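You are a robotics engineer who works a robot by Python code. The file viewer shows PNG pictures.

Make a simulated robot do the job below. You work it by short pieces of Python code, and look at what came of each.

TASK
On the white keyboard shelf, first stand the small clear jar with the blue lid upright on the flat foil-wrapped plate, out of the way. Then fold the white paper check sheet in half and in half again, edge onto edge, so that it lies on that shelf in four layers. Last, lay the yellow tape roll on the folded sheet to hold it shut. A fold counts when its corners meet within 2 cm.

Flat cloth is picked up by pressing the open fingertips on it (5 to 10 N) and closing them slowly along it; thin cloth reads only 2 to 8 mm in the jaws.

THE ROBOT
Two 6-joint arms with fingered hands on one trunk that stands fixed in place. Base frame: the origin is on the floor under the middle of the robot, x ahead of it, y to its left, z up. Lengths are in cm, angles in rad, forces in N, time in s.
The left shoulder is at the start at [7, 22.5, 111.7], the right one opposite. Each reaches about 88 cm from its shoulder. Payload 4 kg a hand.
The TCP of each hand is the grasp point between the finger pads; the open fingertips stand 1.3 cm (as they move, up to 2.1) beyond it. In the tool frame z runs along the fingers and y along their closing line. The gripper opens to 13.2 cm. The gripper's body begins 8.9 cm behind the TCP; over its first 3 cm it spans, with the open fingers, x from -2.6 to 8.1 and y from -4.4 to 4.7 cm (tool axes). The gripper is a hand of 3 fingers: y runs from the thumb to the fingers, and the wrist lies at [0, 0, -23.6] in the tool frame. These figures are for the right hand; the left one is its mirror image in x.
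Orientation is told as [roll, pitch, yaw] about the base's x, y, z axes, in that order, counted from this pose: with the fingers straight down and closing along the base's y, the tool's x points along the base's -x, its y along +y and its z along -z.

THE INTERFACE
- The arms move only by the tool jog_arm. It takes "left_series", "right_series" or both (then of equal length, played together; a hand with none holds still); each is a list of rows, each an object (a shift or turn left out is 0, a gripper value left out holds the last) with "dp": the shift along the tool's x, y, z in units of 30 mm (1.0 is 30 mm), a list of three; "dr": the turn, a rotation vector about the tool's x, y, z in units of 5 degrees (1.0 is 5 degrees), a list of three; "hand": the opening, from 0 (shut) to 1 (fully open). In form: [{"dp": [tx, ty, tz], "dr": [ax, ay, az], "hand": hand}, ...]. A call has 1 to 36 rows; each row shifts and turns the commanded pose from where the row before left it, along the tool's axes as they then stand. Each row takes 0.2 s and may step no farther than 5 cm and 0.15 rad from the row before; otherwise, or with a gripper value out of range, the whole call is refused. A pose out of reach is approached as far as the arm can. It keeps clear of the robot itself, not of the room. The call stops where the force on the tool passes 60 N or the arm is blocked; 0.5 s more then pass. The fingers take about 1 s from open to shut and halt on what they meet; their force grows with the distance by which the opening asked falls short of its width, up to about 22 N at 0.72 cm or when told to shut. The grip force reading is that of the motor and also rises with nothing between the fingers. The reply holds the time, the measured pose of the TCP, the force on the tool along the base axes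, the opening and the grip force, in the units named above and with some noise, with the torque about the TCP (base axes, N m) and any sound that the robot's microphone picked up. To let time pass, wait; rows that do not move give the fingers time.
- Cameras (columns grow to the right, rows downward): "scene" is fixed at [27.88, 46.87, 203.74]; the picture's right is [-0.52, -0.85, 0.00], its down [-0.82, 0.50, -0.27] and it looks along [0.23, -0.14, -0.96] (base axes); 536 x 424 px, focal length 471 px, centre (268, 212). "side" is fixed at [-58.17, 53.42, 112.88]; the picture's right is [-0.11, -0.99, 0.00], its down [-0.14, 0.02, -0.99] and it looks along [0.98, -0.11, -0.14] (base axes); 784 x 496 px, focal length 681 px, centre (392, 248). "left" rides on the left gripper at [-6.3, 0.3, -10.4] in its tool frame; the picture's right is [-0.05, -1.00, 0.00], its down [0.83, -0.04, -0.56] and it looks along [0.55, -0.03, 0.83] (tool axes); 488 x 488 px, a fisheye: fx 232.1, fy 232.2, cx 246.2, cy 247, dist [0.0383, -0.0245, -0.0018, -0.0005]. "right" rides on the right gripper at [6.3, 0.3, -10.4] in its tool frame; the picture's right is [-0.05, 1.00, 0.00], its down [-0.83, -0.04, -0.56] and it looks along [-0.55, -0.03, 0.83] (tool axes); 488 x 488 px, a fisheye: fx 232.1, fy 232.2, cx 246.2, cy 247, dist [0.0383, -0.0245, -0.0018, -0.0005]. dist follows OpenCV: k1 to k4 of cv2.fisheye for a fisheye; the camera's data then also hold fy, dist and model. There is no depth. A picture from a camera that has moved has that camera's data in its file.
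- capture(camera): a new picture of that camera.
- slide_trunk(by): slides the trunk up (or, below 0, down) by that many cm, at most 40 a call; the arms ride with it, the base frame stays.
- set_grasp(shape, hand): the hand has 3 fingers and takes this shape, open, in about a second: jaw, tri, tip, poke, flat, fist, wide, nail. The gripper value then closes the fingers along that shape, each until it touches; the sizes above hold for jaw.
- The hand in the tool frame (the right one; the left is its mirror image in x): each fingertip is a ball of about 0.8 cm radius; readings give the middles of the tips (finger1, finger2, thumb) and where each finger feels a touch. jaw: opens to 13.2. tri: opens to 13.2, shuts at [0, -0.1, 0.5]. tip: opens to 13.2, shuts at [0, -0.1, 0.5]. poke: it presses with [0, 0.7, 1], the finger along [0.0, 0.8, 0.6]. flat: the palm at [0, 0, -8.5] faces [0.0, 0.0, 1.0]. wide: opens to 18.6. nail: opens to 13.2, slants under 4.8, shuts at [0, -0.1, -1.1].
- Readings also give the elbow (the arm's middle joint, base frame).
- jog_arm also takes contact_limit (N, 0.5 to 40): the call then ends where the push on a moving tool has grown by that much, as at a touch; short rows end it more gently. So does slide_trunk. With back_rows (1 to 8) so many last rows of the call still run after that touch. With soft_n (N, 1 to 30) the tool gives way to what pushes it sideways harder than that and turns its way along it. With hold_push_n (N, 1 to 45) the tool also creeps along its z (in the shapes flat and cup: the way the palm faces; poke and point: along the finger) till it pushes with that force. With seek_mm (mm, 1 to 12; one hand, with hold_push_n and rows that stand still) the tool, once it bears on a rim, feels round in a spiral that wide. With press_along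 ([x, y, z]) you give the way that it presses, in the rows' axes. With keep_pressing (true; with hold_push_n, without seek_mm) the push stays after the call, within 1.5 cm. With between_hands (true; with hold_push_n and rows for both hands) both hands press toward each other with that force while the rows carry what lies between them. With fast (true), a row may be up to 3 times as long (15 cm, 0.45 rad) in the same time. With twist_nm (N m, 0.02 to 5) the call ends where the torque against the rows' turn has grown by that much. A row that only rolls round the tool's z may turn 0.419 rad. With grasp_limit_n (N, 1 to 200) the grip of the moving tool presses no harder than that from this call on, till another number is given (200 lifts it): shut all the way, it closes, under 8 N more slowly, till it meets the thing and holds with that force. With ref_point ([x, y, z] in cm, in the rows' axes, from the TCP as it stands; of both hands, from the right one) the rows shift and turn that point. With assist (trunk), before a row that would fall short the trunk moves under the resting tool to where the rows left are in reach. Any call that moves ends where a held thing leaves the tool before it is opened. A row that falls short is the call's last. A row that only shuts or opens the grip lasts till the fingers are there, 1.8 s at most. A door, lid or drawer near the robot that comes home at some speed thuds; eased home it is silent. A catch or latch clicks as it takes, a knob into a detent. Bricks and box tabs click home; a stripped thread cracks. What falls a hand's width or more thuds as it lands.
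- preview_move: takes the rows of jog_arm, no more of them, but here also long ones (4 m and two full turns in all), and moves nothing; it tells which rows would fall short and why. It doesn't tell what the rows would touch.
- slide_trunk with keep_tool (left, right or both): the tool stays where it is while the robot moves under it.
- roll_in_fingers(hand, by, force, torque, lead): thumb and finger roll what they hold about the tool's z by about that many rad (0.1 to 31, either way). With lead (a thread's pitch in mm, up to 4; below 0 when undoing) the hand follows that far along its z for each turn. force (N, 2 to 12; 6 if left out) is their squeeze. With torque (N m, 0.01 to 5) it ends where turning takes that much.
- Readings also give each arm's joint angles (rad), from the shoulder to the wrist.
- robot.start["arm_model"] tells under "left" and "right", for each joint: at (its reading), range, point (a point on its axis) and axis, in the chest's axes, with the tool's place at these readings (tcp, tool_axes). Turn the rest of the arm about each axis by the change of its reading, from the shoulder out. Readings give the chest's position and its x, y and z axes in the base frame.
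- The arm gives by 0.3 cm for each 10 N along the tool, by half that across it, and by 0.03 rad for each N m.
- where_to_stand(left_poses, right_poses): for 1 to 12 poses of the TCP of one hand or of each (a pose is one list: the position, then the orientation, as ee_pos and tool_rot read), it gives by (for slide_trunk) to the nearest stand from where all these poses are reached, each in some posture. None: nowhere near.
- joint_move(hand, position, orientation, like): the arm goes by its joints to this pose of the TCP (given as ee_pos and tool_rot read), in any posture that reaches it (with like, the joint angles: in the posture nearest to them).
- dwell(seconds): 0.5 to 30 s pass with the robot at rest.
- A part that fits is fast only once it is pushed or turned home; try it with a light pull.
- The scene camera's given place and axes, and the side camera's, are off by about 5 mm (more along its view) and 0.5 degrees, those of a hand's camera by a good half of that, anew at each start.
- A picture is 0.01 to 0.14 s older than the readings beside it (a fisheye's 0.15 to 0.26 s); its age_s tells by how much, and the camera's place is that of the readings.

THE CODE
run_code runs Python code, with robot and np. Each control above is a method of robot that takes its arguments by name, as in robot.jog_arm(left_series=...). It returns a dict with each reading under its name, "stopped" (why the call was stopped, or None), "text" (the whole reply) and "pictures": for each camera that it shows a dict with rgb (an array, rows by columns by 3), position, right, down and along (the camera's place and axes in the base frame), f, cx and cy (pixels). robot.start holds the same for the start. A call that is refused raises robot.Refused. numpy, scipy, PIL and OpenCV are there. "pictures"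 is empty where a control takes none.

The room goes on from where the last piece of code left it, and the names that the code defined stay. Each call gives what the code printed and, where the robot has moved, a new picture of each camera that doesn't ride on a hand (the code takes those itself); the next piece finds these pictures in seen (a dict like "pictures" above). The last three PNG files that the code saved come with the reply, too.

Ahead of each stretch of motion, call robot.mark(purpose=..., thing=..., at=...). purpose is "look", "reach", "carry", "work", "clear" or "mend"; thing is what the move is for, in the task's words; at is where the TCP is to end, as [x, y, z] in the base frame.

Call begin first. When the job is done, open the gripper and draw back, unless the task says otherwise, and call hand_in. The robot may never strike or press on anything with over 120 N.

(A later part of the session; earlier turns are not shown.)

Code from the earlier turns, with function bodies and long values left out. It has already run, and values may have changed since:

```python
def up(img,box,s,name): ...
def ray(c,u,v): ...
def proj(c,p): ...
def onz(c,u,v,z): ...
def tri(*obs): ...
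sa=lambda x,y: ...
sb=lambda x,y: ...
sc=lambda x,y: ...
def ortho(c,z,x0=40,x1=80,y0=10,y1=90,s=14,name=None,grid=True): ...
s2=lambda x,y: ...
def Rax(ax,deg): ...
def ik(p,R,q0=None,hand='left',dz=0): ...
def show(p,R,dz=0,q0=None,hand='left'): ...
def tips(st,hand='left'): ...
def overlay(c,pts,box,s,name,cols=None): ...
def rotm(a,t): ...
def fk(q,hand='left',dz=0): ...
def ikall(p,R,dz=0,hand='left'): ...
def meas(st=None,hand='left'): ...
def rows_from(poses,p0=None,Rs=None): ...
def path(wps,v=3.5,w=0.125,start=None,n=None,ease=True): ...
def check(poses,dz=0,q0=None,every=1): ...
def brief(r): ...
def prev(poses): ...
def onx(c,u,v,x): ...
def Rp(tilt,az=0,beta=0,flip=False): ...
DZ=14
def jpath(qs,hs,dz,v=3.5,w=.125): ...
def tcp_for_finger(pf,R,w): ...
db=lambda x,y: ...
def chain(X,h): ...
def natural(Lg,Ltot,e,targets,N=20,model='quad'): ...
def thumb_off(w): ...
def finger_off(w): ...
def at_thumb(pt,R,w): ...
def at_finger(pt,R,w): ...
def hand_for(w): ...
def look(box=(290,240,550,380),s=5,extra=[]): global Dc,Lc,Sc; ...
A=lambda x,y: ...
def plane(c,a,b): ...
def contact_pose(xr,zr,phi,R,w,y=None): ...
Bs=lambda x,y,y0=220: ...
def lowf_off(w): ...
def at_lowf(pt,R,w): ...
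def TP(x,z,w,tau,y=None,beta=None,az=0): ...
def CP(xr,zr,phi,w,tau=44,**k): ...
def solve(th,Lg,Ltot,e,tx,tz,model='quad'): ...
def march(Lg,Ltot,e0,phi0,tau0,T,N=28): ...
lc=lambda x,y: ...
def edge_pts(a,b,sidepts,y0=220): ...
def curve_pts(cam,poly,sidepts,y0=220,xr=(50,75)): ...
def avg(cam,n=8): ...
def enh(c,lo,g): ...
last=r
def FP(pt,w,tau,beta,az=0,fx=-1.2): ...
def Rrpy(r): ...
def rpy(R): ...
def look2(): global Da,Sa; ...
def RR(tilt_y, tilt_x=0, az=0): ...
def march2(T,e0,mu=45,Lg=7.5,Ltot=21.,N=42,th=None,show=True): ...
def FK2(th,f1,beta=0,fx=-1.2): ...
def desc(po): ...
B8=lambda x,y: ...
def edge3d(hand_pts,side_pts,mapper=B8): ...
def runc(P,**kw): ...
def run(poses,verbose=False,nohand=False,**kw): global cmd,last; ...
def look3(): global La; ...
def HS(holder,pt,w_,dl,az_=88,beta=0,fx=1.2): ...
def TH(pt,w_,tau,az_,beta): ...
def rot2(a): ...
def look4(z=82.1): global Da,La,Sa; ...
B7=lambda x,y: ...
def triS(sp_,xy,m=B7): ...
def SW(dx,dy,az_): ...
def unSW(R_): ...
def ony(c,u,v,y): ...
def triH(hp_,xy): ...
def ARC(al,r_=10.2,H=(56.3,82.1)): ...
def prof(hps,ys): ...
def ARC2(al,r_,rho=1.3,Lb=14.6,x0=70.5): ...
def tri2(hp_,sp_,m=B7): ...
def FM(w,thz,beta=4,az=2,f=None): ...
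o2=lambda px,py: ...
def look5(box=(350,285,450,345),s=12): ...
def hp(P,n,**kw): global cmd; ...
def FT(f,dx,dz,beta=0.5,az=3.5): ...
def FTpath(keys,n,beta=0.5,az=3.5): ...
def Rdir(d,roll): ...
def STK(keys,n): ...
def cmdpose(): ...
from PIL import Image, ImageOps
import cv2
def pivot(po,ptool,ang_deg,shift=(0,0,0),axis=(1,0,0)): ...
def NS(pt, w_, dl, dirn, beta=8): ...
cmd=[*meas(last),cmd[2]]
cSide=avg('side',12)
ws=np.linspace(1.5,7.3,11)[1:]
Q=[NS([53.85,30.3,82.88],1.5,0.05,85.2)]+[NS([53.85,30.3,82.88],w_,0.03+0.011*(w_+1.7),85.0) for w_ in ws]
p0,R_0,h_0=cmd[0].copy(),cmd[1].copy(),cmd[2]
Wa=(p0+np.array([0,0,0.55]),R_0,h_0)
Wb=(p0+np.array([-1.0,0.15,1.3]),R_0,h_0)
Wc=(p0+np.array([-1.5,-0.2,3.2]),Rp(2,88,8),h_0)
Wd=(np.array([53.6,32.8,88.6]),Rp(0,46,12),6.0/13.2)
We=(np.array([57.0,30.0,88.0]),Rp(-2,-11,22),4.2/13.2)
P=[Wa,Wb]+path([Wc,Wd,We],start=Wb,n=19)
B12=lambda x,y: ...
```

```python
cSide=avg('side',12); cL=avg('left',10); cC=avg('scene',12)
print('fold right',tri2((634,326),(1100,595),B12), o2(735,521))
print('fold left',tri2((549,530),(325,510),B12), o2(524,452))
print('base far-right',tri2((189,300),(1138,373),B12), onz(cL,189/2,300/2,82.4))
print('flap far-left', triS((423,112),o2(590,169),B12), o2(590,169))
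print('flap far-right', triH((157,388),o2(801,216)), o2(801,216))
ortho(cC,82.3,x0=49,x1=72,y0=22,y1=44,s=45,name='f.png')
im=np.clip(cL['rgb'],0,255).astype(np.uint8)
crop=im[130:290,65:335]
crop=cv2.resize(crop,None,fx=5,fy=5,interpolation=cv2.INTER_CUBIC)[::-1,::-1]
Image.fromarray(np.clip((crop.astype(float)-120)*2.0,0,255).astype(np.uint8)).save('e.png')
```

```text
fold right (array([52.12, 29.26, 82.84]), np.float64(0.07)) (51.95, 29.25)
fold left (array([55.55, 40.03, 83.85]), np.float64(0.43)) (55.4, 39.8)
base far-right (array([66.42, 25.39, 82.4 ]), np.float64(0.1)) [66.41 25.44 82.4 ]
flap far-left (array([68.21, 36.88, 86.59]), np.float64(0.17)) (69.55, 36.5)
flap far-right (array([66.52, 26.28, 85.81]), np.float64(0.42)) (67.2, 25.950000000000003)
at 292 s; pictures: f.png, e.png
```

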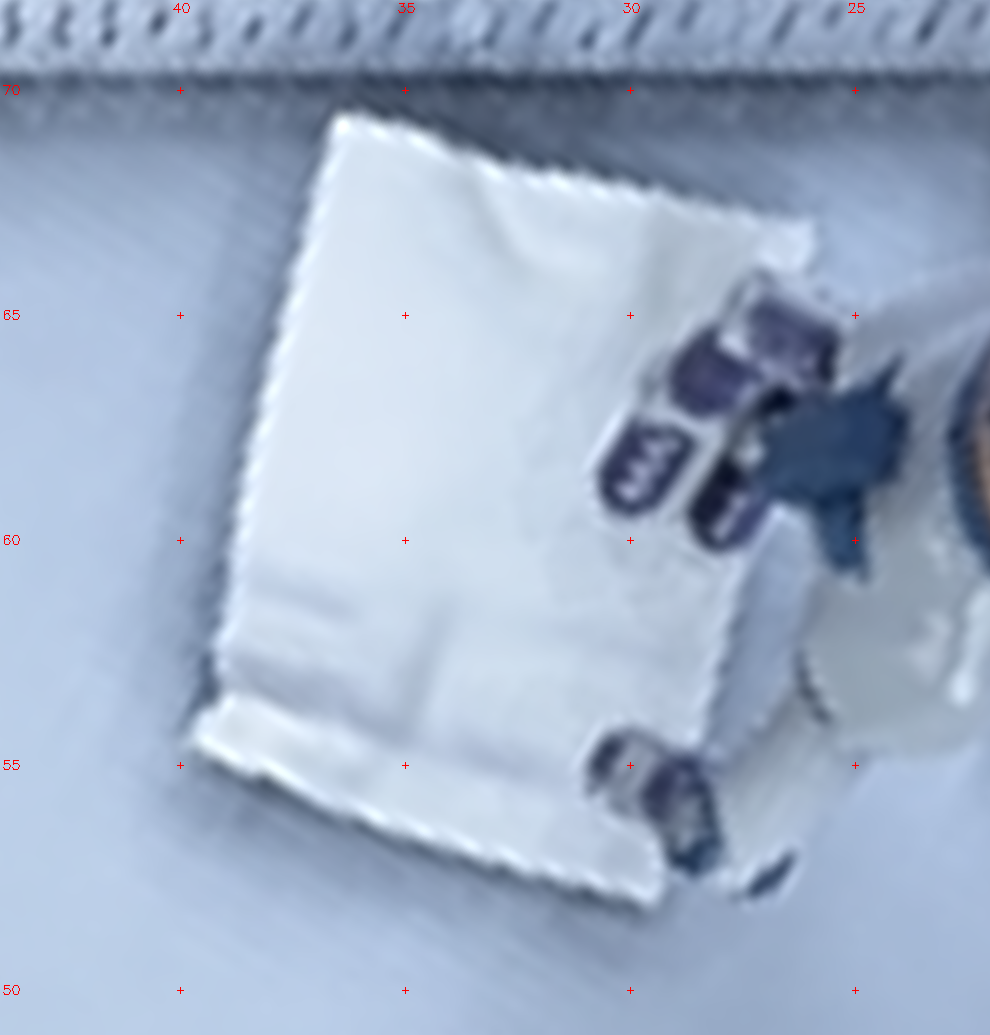

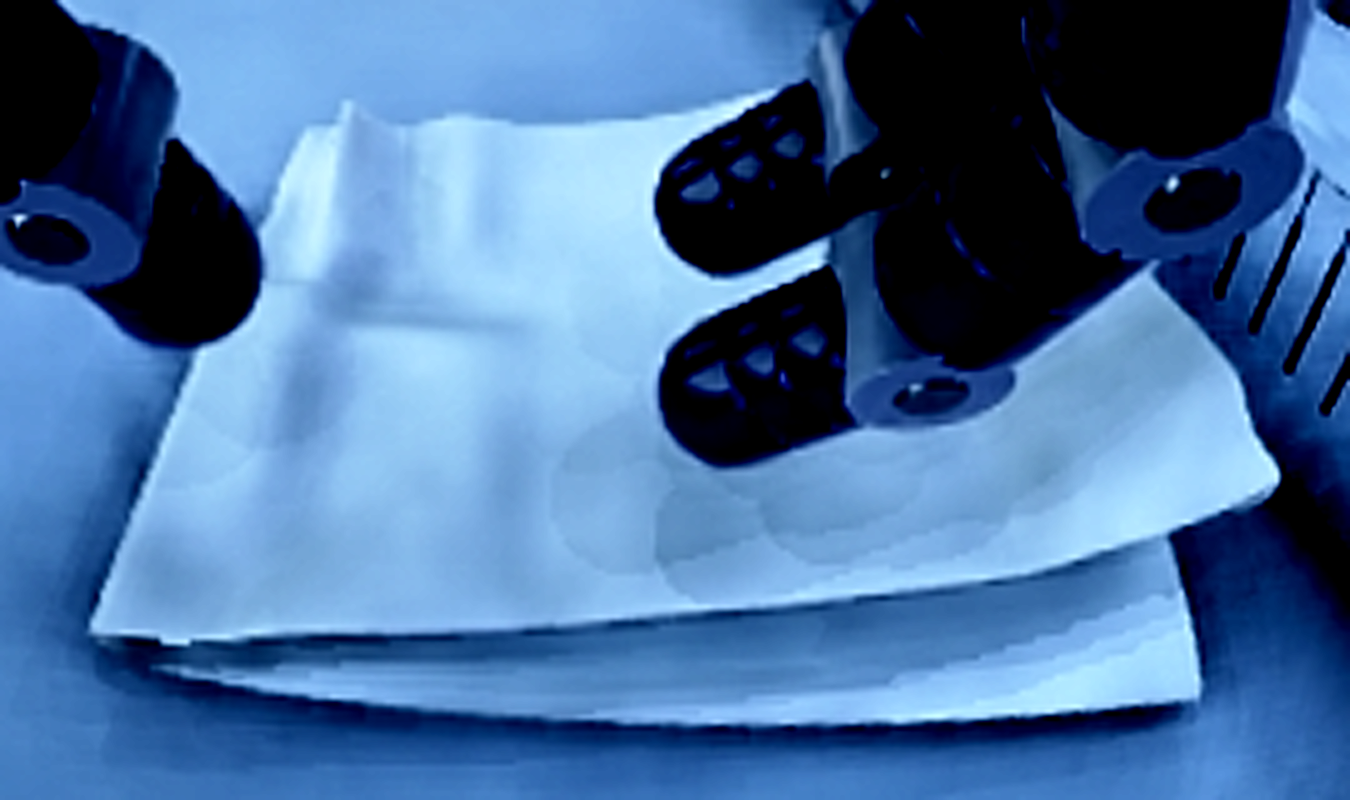

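```python
cmd=[*meas(last),cmd[2]]
def SP(z,w_,dl,az_=-14.2,beta=2,th=(53.8,31.15)):
    return HS('th',np.array([th[0],th[1],z]),w_,dl,az_=az_,beta=beta,fx=0.0)
Wm=SP(85.2,2.6,0.25,beta=5)
Q=path([Wm],n=7)+[SP(84.3,2.6,0.15,beta=3),SP(83.7,2.6,0.08),SP(83.3,2.6,0.05),SP(83.05,2.6,0.05),SP(82.88,2.6,0.05)]
for po in Q[4:]: print(desc(po))
check(Q,DZ,every=3)
robot.mark(purpose="work", thing="white paper check sheet: press the spine shut", at=[float(v) for v in SP(82.9,11.2,0.1)[0]])
r=runc(Q,grasp_limit_n=1.5)
print(tips(last)); print(last['left_fingertips'],last['left_moment'])
look5((370,285,470,350),s=12)
```

```text
w 2.94 th [53.82 31.06 85.71] f1 [58.05 28.81 85.69] f2 [58.6  31.13 86.04] rpy [   3.1    8.6 -103.3]
w 2.71 th [53.8  31.12 85.38] f1 [57.8  28.9  85.47] f2 [58.36 31.22 85.72] rpy [   4.2    6.1 -103.6]
w 2.60 th [53.8  31.15 85.22] f1 [57.68 28.94 85.37] f2 [58.25 31.26 85.57] rpy [   4.7    5.  -103.8]
w 2.60 th [53.8  31.15 84.32] f1 [57.68 28.94 84.41] f2 [58.26 31.26 84.53] rpy [   3.3    3.  -104. ]
w 2.60 th [53.8  31.15 83.72] f1 [57.68 28.93 83.76] f2 [58.26 31.26 83.84] rpy [   2.4    2.  -104.1]
w 2.60 th [53.8  31.15 83.32] f1 [57.68 28.93 83.33] f2 [58.26 31.26 83.41] rpy [   2.     2.  -104.1]
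w 2.60 th [53.8  31.15 83.07] f1 [57.68 28.93 83.08] f2 [58.26 31.26 83.16] rpy [   2.     2.  -104.1]
w 2.60 th [53.8  31.15 82.9 ] f1 [57.68 28.93 82.91] f2 [58.26 31.26 82.99] rpy [   2.     2.  -104.1]
0 [56.78 29.96 87.71] q [ 2.06 -0.03  1.61 -0.76 -0.52  0.5 ] dq 0.03 e 0.00 elb [ 40.  22. 137.] wr [ 56.  22. 110.]
3 [56.28 30.31 86.61] q [ 2.08  0.1   1.66 -0.68 -0.38  0.32] dq 0.08 e 0.00 elb [ 40.  26. 138.] wr [ 54.  26. 110.]
6 [55.91 30.58 85.78] q [ 2.08  0.21  1.68 -0.51 -0.29  0.05] dq 0.05 e 0.00 elb [ 39.  29. 138.] wr [ 54.  29. 109.]
9 [55.93 30.6  83.78] q [ 2.    0.22  1.58 -0.3  -0.36 -0.17] dq 0.01 e 0.00 elb [ 40.  29. 135.] wr [ 55.  30. 107.]
11 [55.93 30.6  83.36] q [ 1.99  0.22  1.58 -0.29 -0.36 -0.18] dq 0.00 e 0.00 elb [ 40.  29. 135.] wr [ 55.  30. 107.]
t 295.1 stopped None pos [56.01, 30.67, 83.62] rot [0.036, 0.033, -1.822] F [-0.7, 0.7, 8.2] w 2.75 grip 0.1 q [1.986, 0.216, 0.0, 1.552, -0.269, -0.375, -0.204]
[array([57.76, 28.98, 83.22]), array([58.4 , 31.31, 83.2 ]), array([53.93, 31.27, 83.16])]
[[-1.21, 2.1, 0.44], [1.2, 2.14, 0.54], [0.05, -2.18, 0.38]] [0.04, 0.12, 0.01]
at 295 s; pictures: scene, side, c.png, a.png, b.png
```

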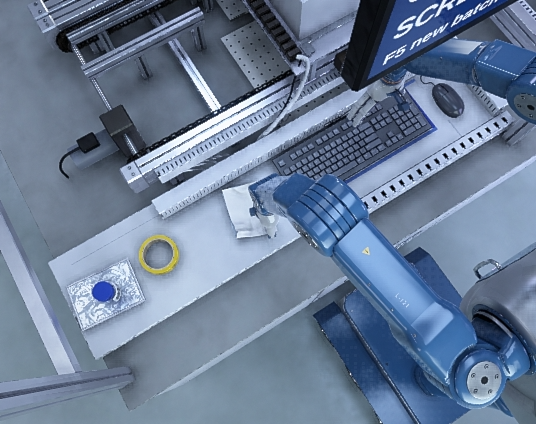

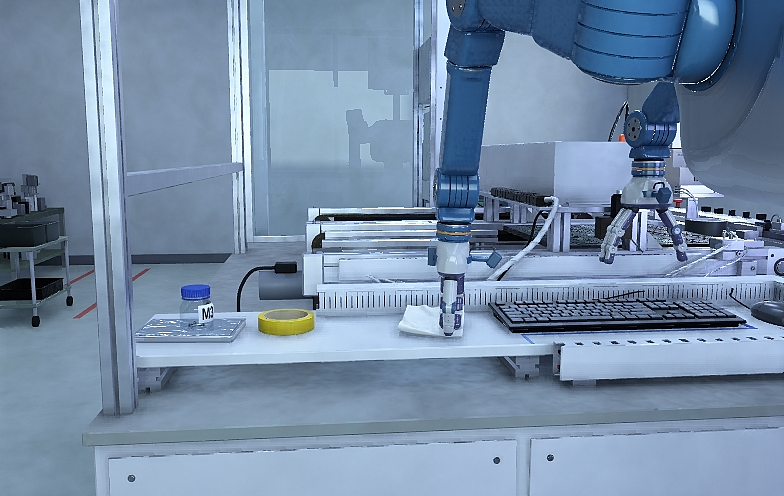

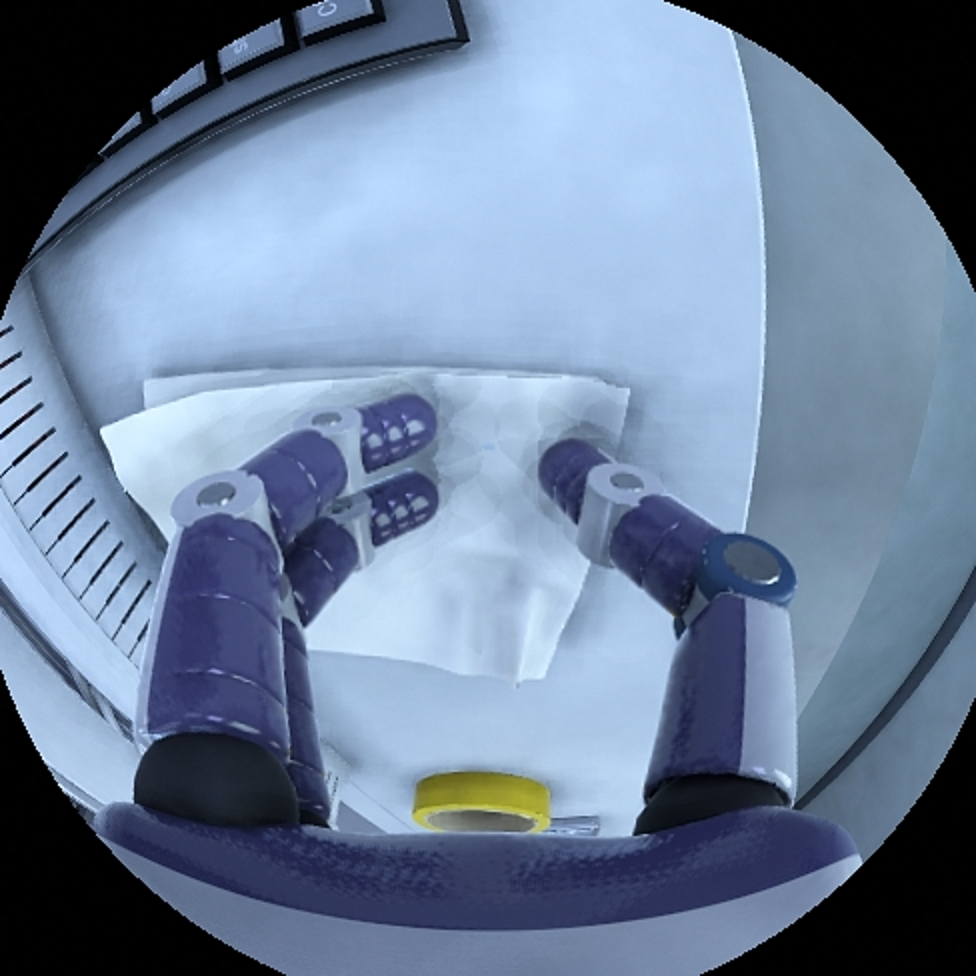

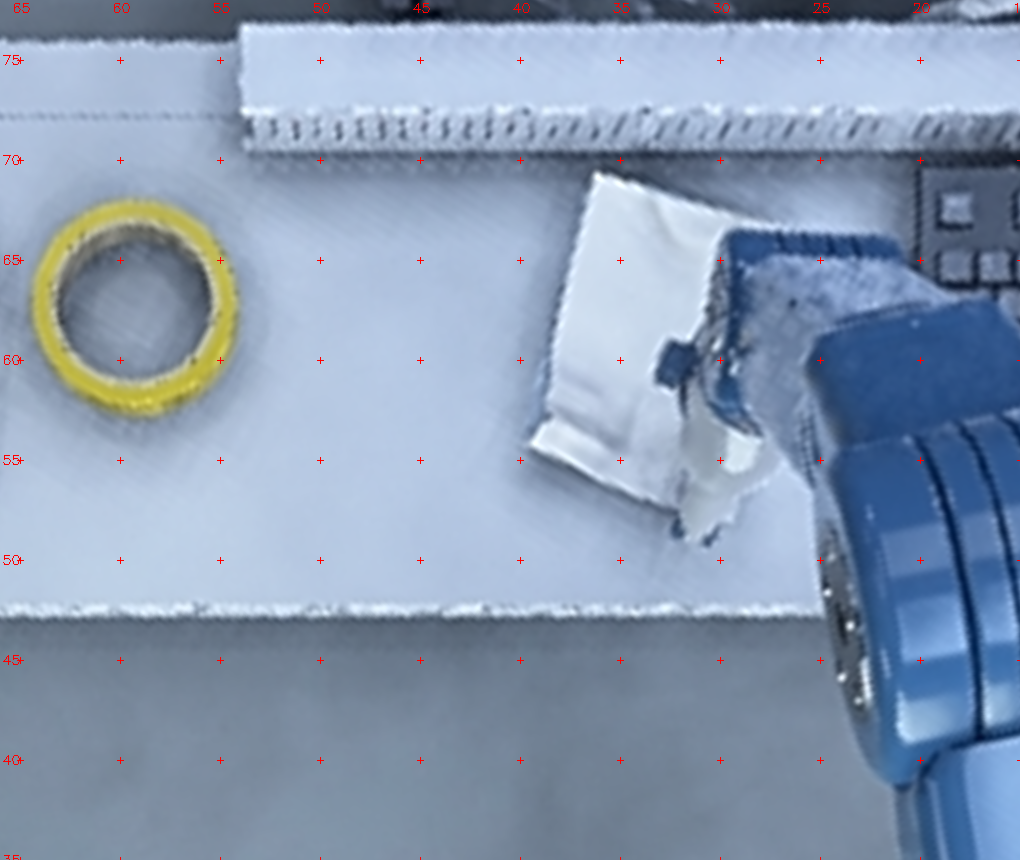

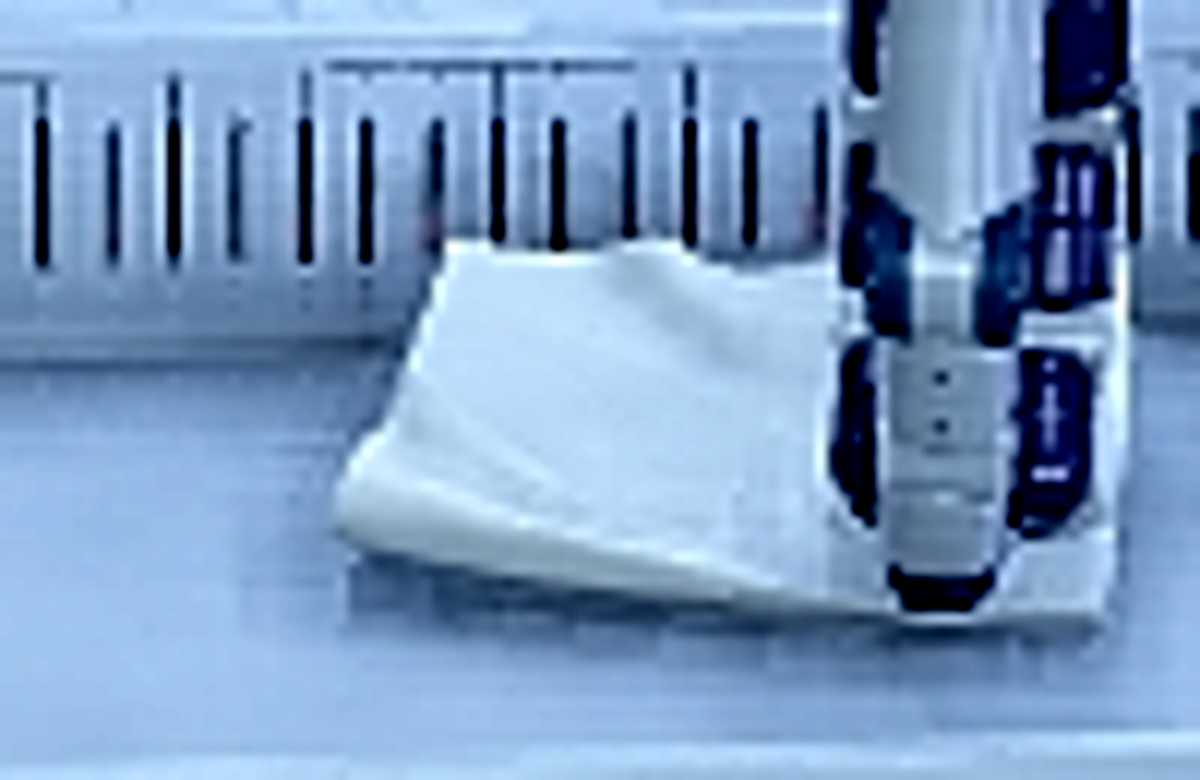

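```python
cSide=avg('side',12); cL=avg('left',10)
for nm,(u,v),z in [('nose right',(629,389),82.4),('base far right',(144,380),82.4),('flap spine',(420,376),82.4),('base spine',(420,367),82.2),('flap spine',(280,384),83.0)]:
    print(nm,z,onz(cL,u/2,v/2,z))
print('flap far right',tri2((100,430),(1128,232),B12))
ortho(cL,82.3,x0=50,x1=70,y0=22,y1=42,s=50,name='d.png')
```

```text
nose right 82.4 [52.04 29.48 82.4 ]
base far right 82.4 [66.44 25.87 82.4 ]
flap spine 82.4 [57.44 28.15 82.4 ]
base spine 82.2 [57.42 27.97 82.2 ]
flap spine 83.0 [61.11 27.26 83.  ]
flap far right (array([66.13, 26.2 , 85.2 ]), np.float64(0.57))
at 295 s; pictures: d.png
```

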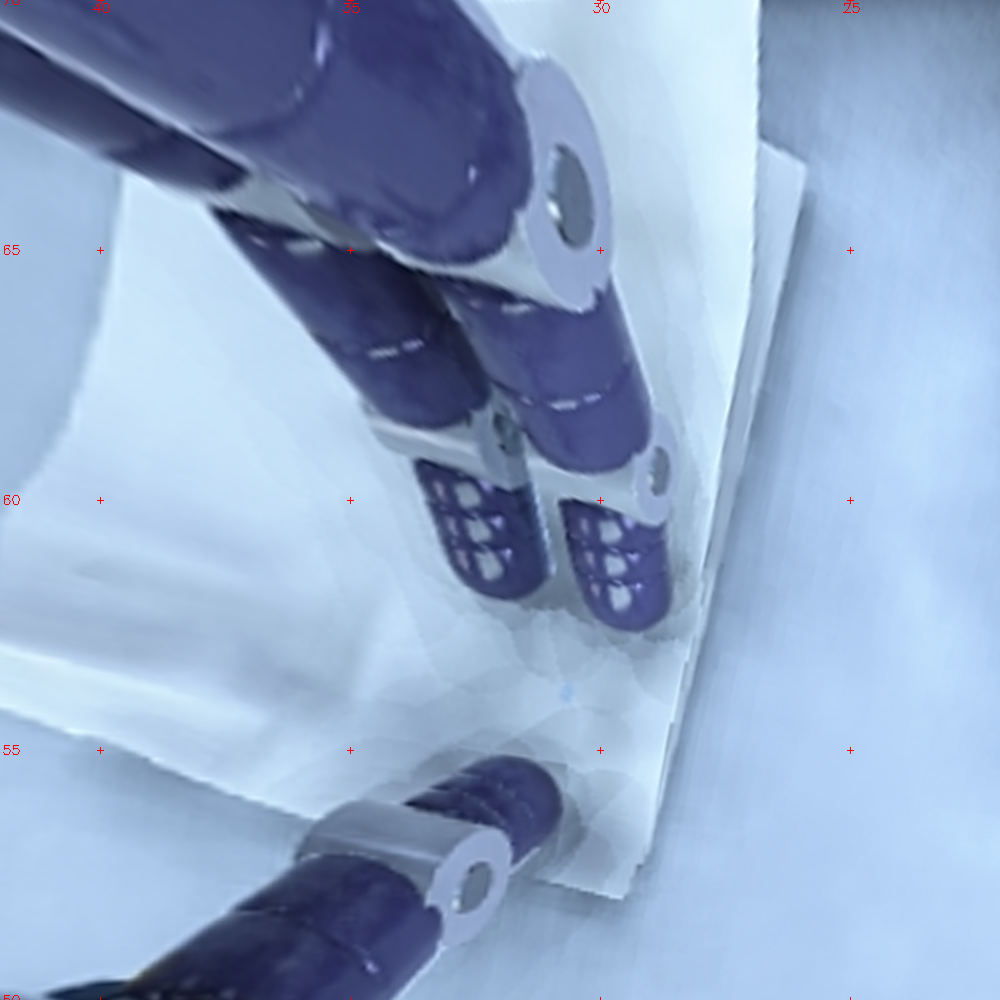

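```python
ws=np.linspace(2.6,11.3,15)[1:]
Q=[SP(82.88,w_,0.03+0.005*(w_-2.6),az_=-14.2+0.6*min(1,(w_-2.6)/4)) for w_ in ws]
for po in Q[::4]+[Q[-1]]: print(desc(po))
check(Q,DZ,every=4)
r=hp(Q,8.0)
print(tips(last)); print(last['left_fingertips'],last['left_moment'])
look5((370,285,470,350),s=12)
```

```text
w 3.22 th [53.8  31.15 82.9 ] f1 [58.28 28.79 82.89] f2 [58.87 31.12 82.97] rpy [   1.5    2.  -104.1]
w 5.71 th [53.8  31.15 82.9 ] f1 [60.71 28.23 82.9 ] f2 [61.28 30.56 82.99] rpy [   1.1    2.  -103.7]
w 8.19 th [53.8  31.15 82.9 ] f1 [63.13 27.66 82.92] f2 [63.7  29.99 83.  ] rpy [   0.9    2.  -103.6]
w 10.68 th [53.8  31.15 82.9 ] f1 [65.55 27.08 82.93] f2 [66.11 29.41 83.01] rpy [   0.8    2.  -103.6]
w 11.30 th [53.8  31.15 82.9 ] f1 [66.15 26.93 82.93] f2 [66.72 29.26 83.02] rpy [   0.8    2.  -103.6]
0 [56.24 30.52 83.35] q [ 1.99  0.21  1.56 -0.27 -0.38 -0.19] dq 0.02 e 0.00 elb [ 40.  29. 135.] wr [ 55.  30. 107.]
4 [57.45 30.24 83.35] q [ 1.96  0.19  1.49 -0.23 -0.42 -0.21] dq 0.02 e 0.00 elb [ 40.  29. 134.] wr [ 57.  30. 107.]
8 [58.67 29.96 83.36] q [ 1.94  0.17  1.43 -0.19 -0.46 -0.23] dq 0.02 e 0.00 elb [ 41.  28. 134.] wr [ 58.  29. 107.]
12 [59.87 29.67 83.37] q [ 1.92  0.16  1.37 -0.16 -0.5  -0.25] dq 0.02 e 0.00 elb [ 41.  28. 133.] wr [ 59.  29. 107.]
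13 [60.18 29.59 83.37] q [ 1.91  0.15  1.36 -0.15 -0.51 -0.25] dq 0.02 e 0.00 elb [ 41.  27. 133.] wr [ 60.  29. 107.]
t 298.4 stopped None pos [60.15, 29.78, 83.21] rot [0.01, 0.037, -1.812] F [-0.4, 0.2, 6.8] w 11.48 grip 0.1 q [1.895, 0.152, 0.0, 1.325, -0.148, -0.532, -0.26]
[array([66.15, 27.06, 82.67]), array([66.75, 29.39, 82.88]), array([53.13, 31.49, 82.86])]
[[-1.23, 6.47, 0.56], [1.19, 6.5, 0.44], [-0.03, -7.23, 0.28]] [0.06, 0.28, -0.04]
at 299 s; pictures: scene, side, c.png, a.png, b.png
```

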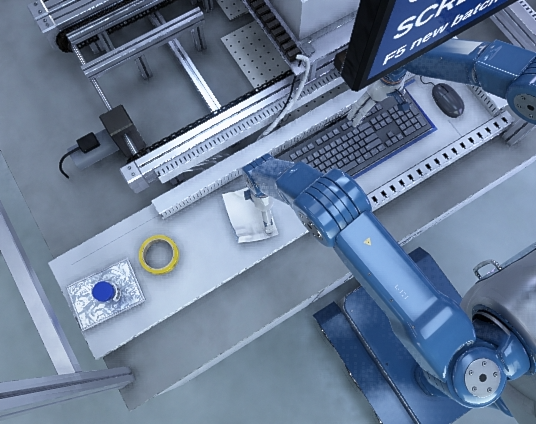

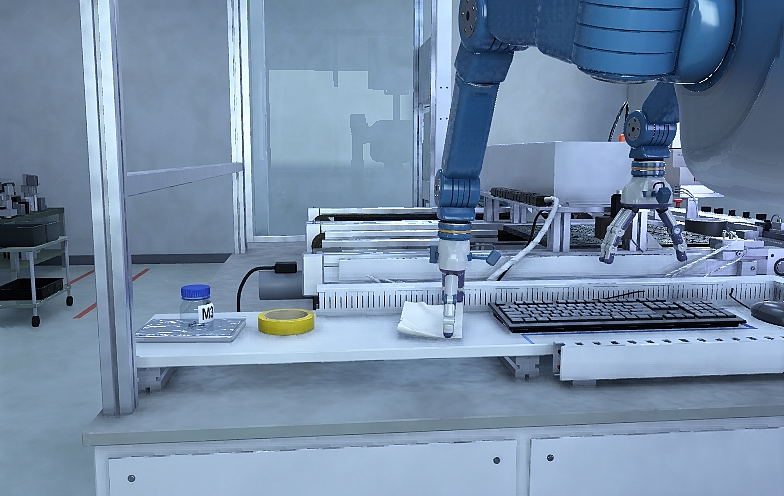

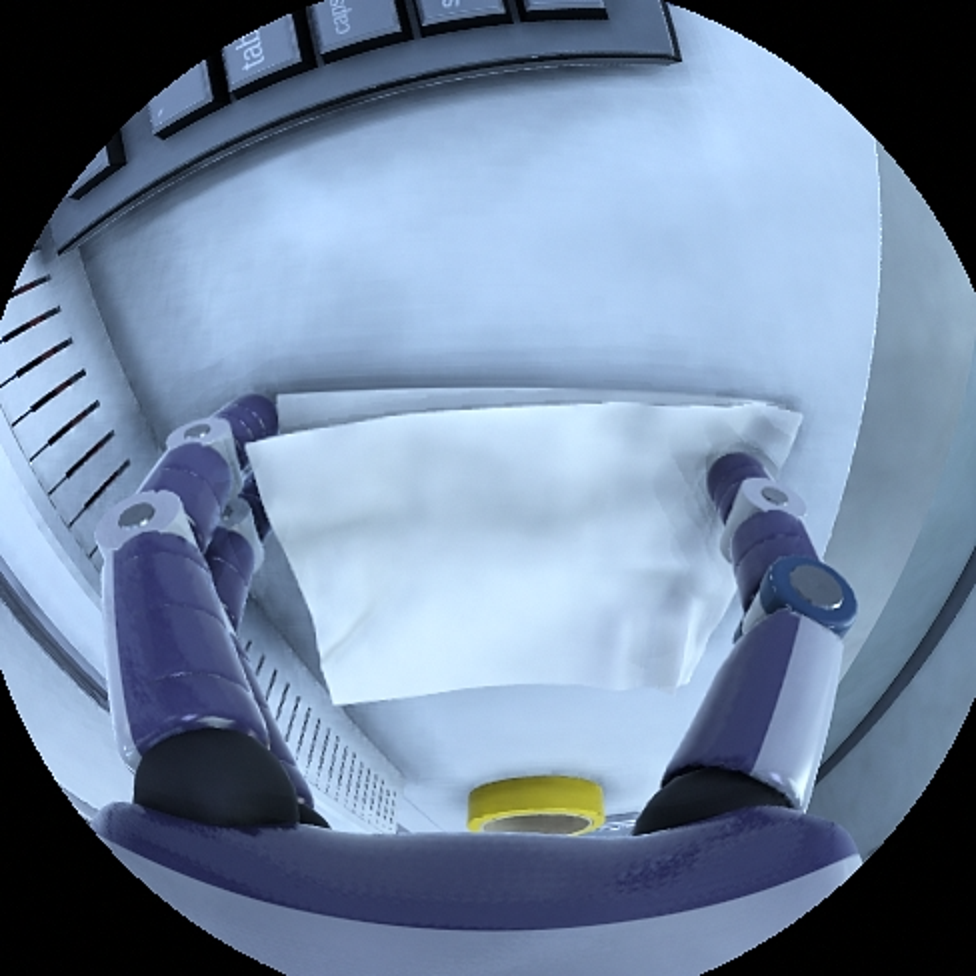

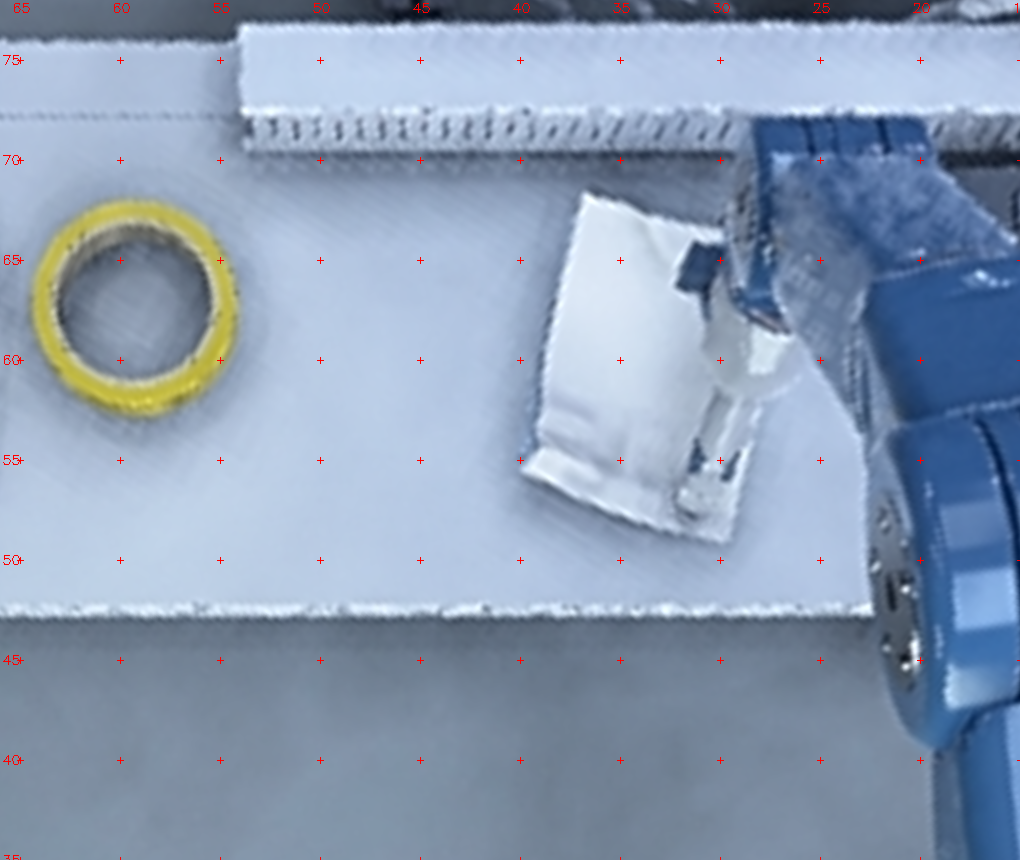

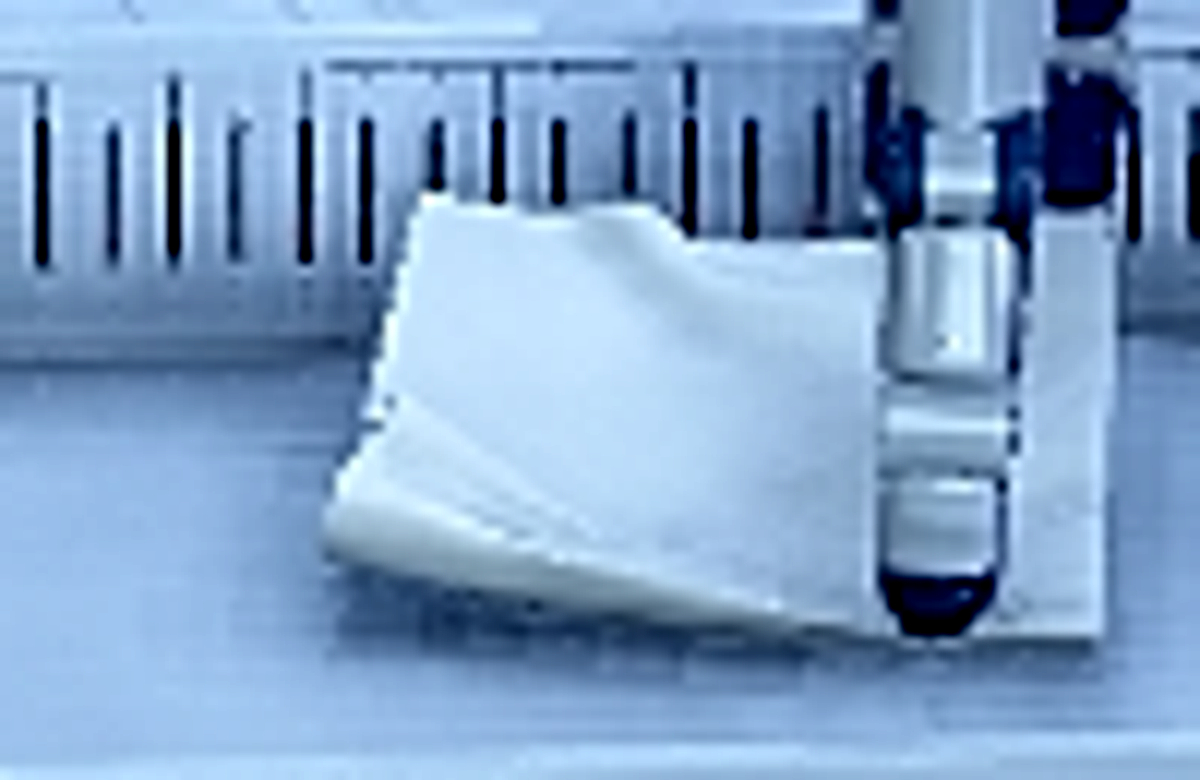

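```python
cSide=avg('side',12); cL=avg('left',10); cC=avg('scene',12)
print('nose right',onz(cL,802/2,414/2,82.3), tri2((802,414),(1102,637),B12), o2(729,542))
print('base far right',onz(cL,277/2,395/2,82.3), tri2((277,395),(1117,395),B12))
print('flap far right',tri2((245,443),(1115,208),B12))
print('flap far left',tri2((333,704),(423,195),B12), triS((423,195),o2(583,192),B12))
print('nose left',tri2((688,683),(327,520),B12), o2(521,470))
im=np.clip(cL['rgb'],0,255).astype(np.uint8)
crop=im[180:365,105:420]
crop=cv2.resize(crop,None,fx=4.5,fy=4.5,interpolation=cv2.INTER_CUBIC)[::-1,::-1]
Image.fromarray(np.clip((crop.astype(float)-130)*2.2,0,255).astype(np.uint8)).save('e.png')
im=np.clip(cSide['rgb'],0,255).astype(np.uint8)[295:345,390:472]
im=cv2.resize(im,None,fx=16,fy=16,interpolation=cv2.INTER_CUBIC)
Image.fromarray(np.clip((im.astype(float)-120)*2.0,0,255).astype(np.uint8)).save('d.png')
ortho(cC,82.3,x0=49,x1=72,y0=22,y1=44,s=45,name='f.png')
```

```text
nose right [50.71 29.8  82.3 ] (array([51.  , 29.57, 82.57]), np.float64(0.17)) (50.9, 29.549999999999997)
base far right [65.61 26.62 82.3 ] (array([65.49, 26.47, 82.61]), np.float64(0.5))
flap far right (array([64.85, 26.38, 85.62]), np.float64(0.17))
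flap far left (array([67.5 , 36.86, 85.54]), np.float64(0.15)) (array([67.5 , 37.12, 85.4 ]), np.float64(0.32))
nose left (array([54.23, 40.25, 84.16]), np.float64(0.57)) (54.5, 39.95)
at 299 s; pictures: e.png, d.png, f.png
```

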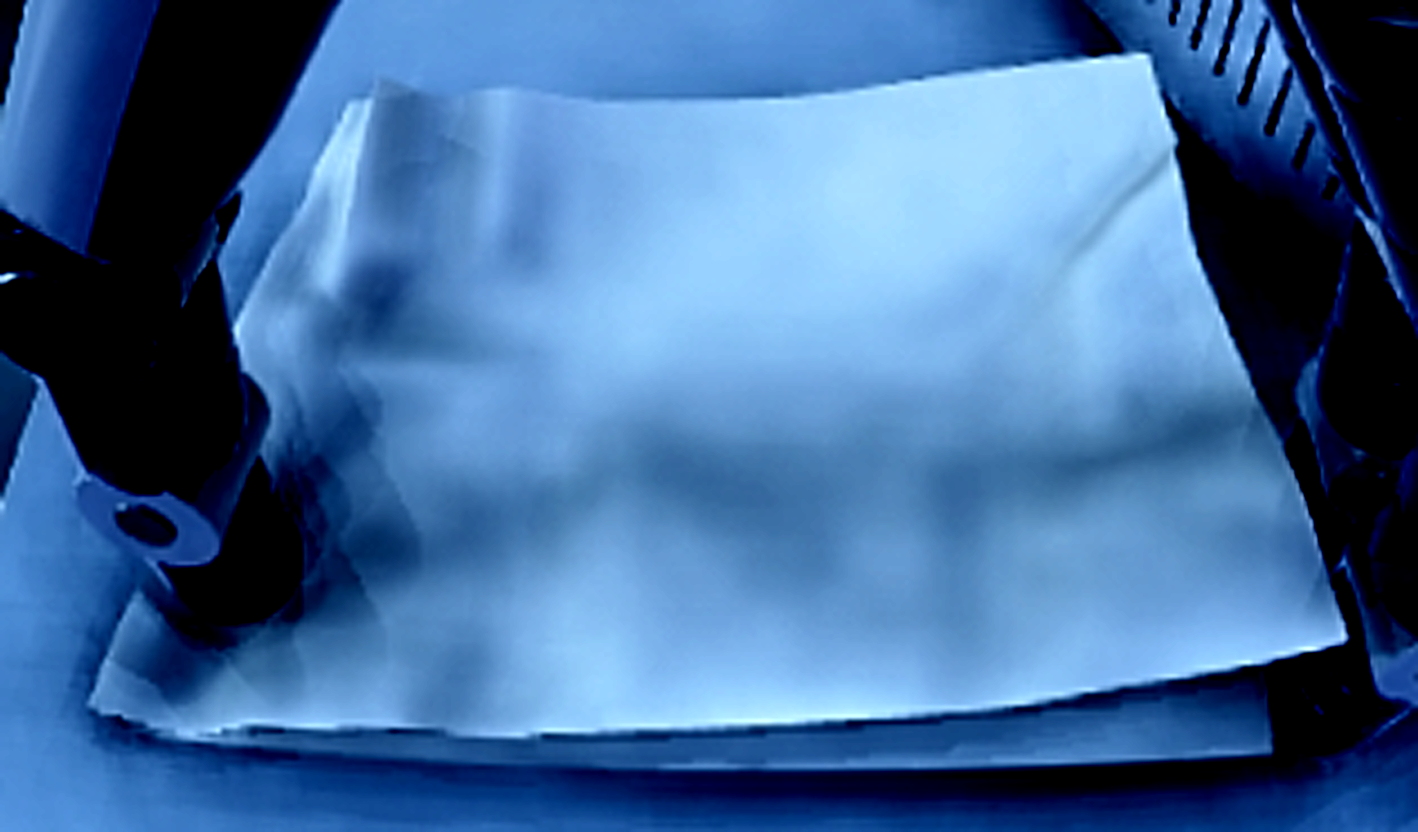

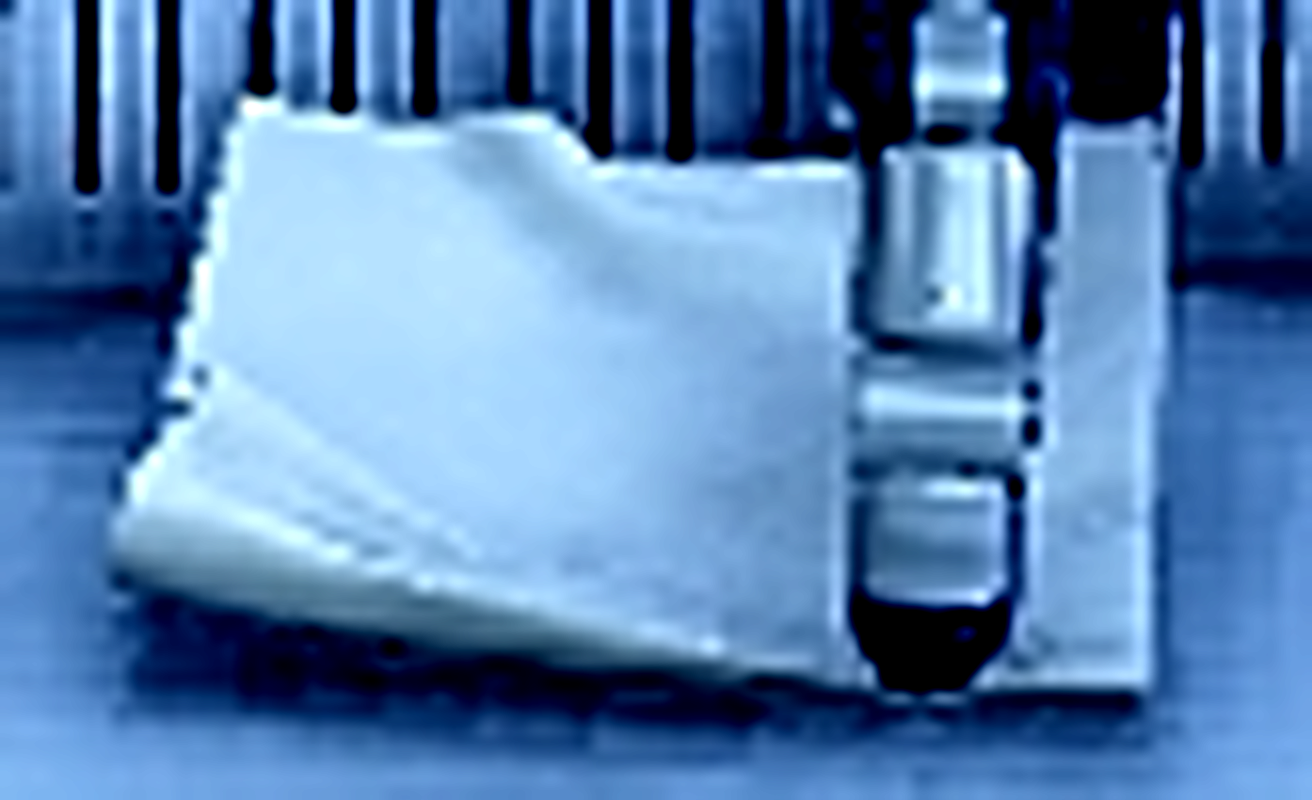

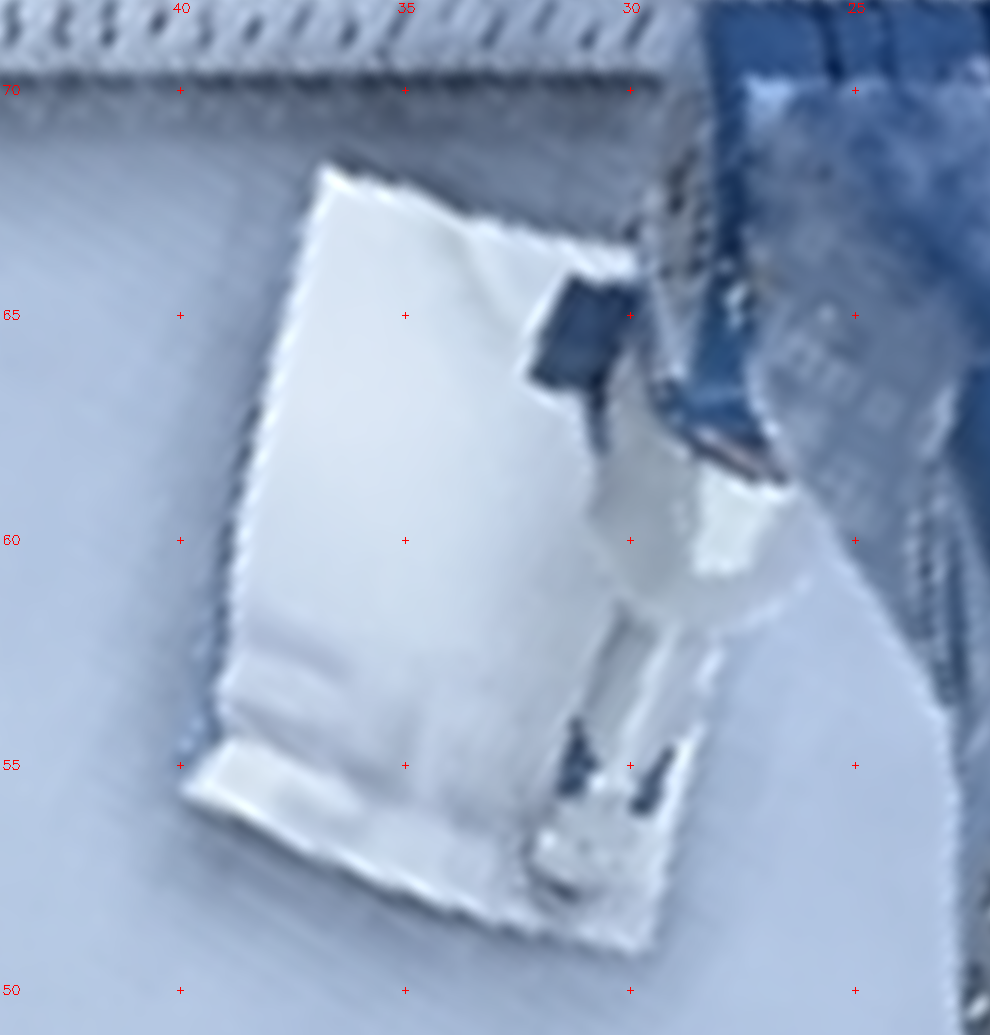

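```python
def yellow(im):
    im=im.astype(float)
    return ((im[...,0]+im[...,1])/2-im[...,2])>45
ortho(cC,84.5,x0=54,x1=71,y0=50,y1=70,s=50,name='d.png')
im=np.clip(cSide['rgb'],0,255).astype(np.uint8)[295:345,235:335]
im=cv2.resize(im,None,fx=12,fy=12,interpolation=cv2.INTER_CUBIC)
Image.fromarray(im).save('e.png')
m=yellow(cC['rgb']); vs,us=np.nonzero(m[225:290,125:195]); vs+=225; us+=125
pts=np.array([onz(cC,u,v,84.5) for u,v in zip(us,vs)])
print(pts[:,0].min(),pts[:,0].max(),pts[:,1].min(),pts[:,1].max())
m=yellow(cSide['rgb']); vs,us=np.nonzero(m[300:345,245:325]); print(us.min()+245,us.max()+245,vs.min()+300,vs.max()+300)
```

```text
56.775557068803934 67.03861731434235 54.07377518448619 63.9564804222197
258 313 311 334
at 299 s; pictures: d.png, e.png
```

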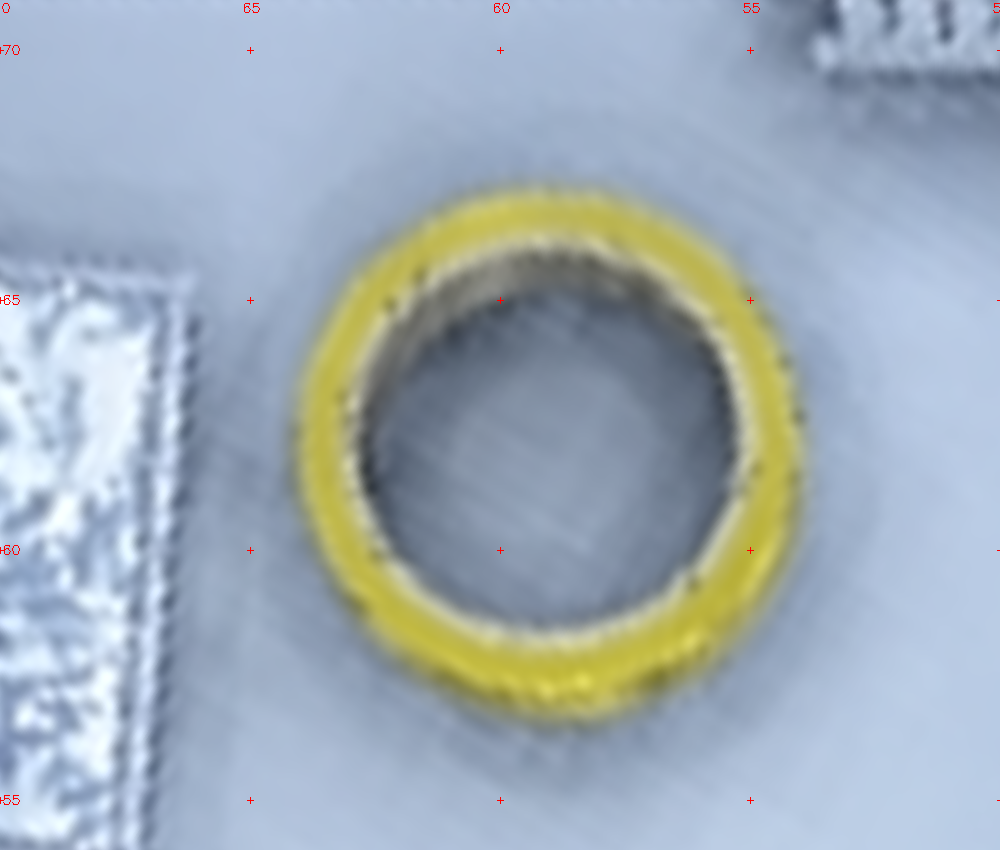

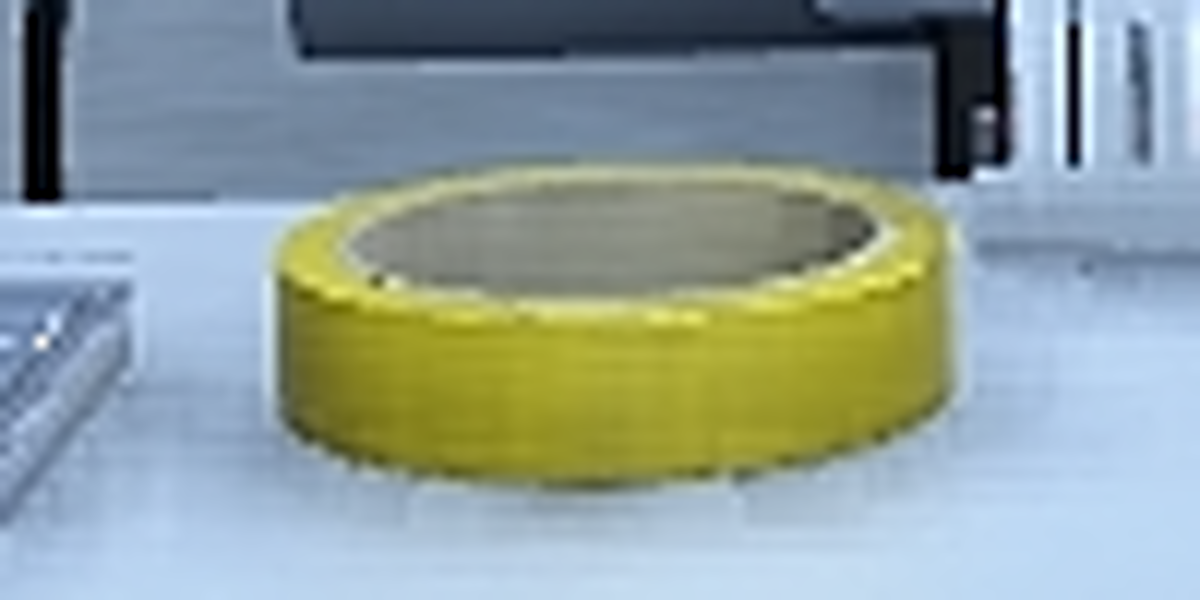

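```python
for az_,be in [(-12,0),(-12,12),(-12,18),(-25,12),(-25,16),(-35,12),(-35,15),(-50,12)]:
    print(az_,be,end=' ')
    check([(np.array([62.35,59,84.05]),Rp(0,az_,be),1.0)],DZ)
```

```text
-12 0 0 [62.35 59.   84.05] q [ 1.37  0.58  0.19  0.13 -1.15 -0.83] dq 1.14 e 1.43 elb [ 35.  40. 117.] wr [ 61.  58. 108.]
-12 12 0 [62.35 59.   84.05] q [ 1.56  0.55  0.55 -0.18 -0.86 -0.65] dq 0.78 e 0.00 elb [ 37.  39. 122.] wr [ 61.  54. 107.]
-12 18 0 [62.35 59.   84.05] q [ 1.65  0.53  0.74 -0.41 -0.71 -0.46] dq 0.59 e 0.00 elb [ 38.  39. 124.] wr [ 61.  52. 107.]
-25 12 0 [62.35 59.   84.05] q [ 1.62  0.57  0.65 -0.18 -0.78 -0.89] dq 0.67 e 0.00 elb [ 37.  40. 123.] wr [ 60.  55. 107.]
-25 16 0 [62.35 59.   84.05] q [ 1.69  0.57  0.79 -0.33 -0.65 -0.77] dq 0.54 e 0.00 elb [ 37.  40. 125.] wr [ 60.  53. 107.]
-35 12 0 [62.35 59.   84.05] q [ 1.65  0.59  0.7  -0.16 -0.73 -1.09] dq 0.83 e 0.00 elb [ 37.  40. 124.] wr [ 60.  55. 107.]
-35 15 0 [62.35 59.   84.05] q [ 1.7   0.59  0.81 -0.26 -0.62 -1.01] dq 0.75 e 0.00 elb [ 37.  41. 125.] wr [ 59.  54. 107.]
-50 12 0 [62.35 59.   84.05] q [ 1.67  0.61  0.73 -0.1  -0.69 -1.42] dq 1.16 e 0.00 elb [ 36.  41. 125.] wr [ 59.  56. 107.]
at 299 s; pictures: none, as the robot has not moved
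```

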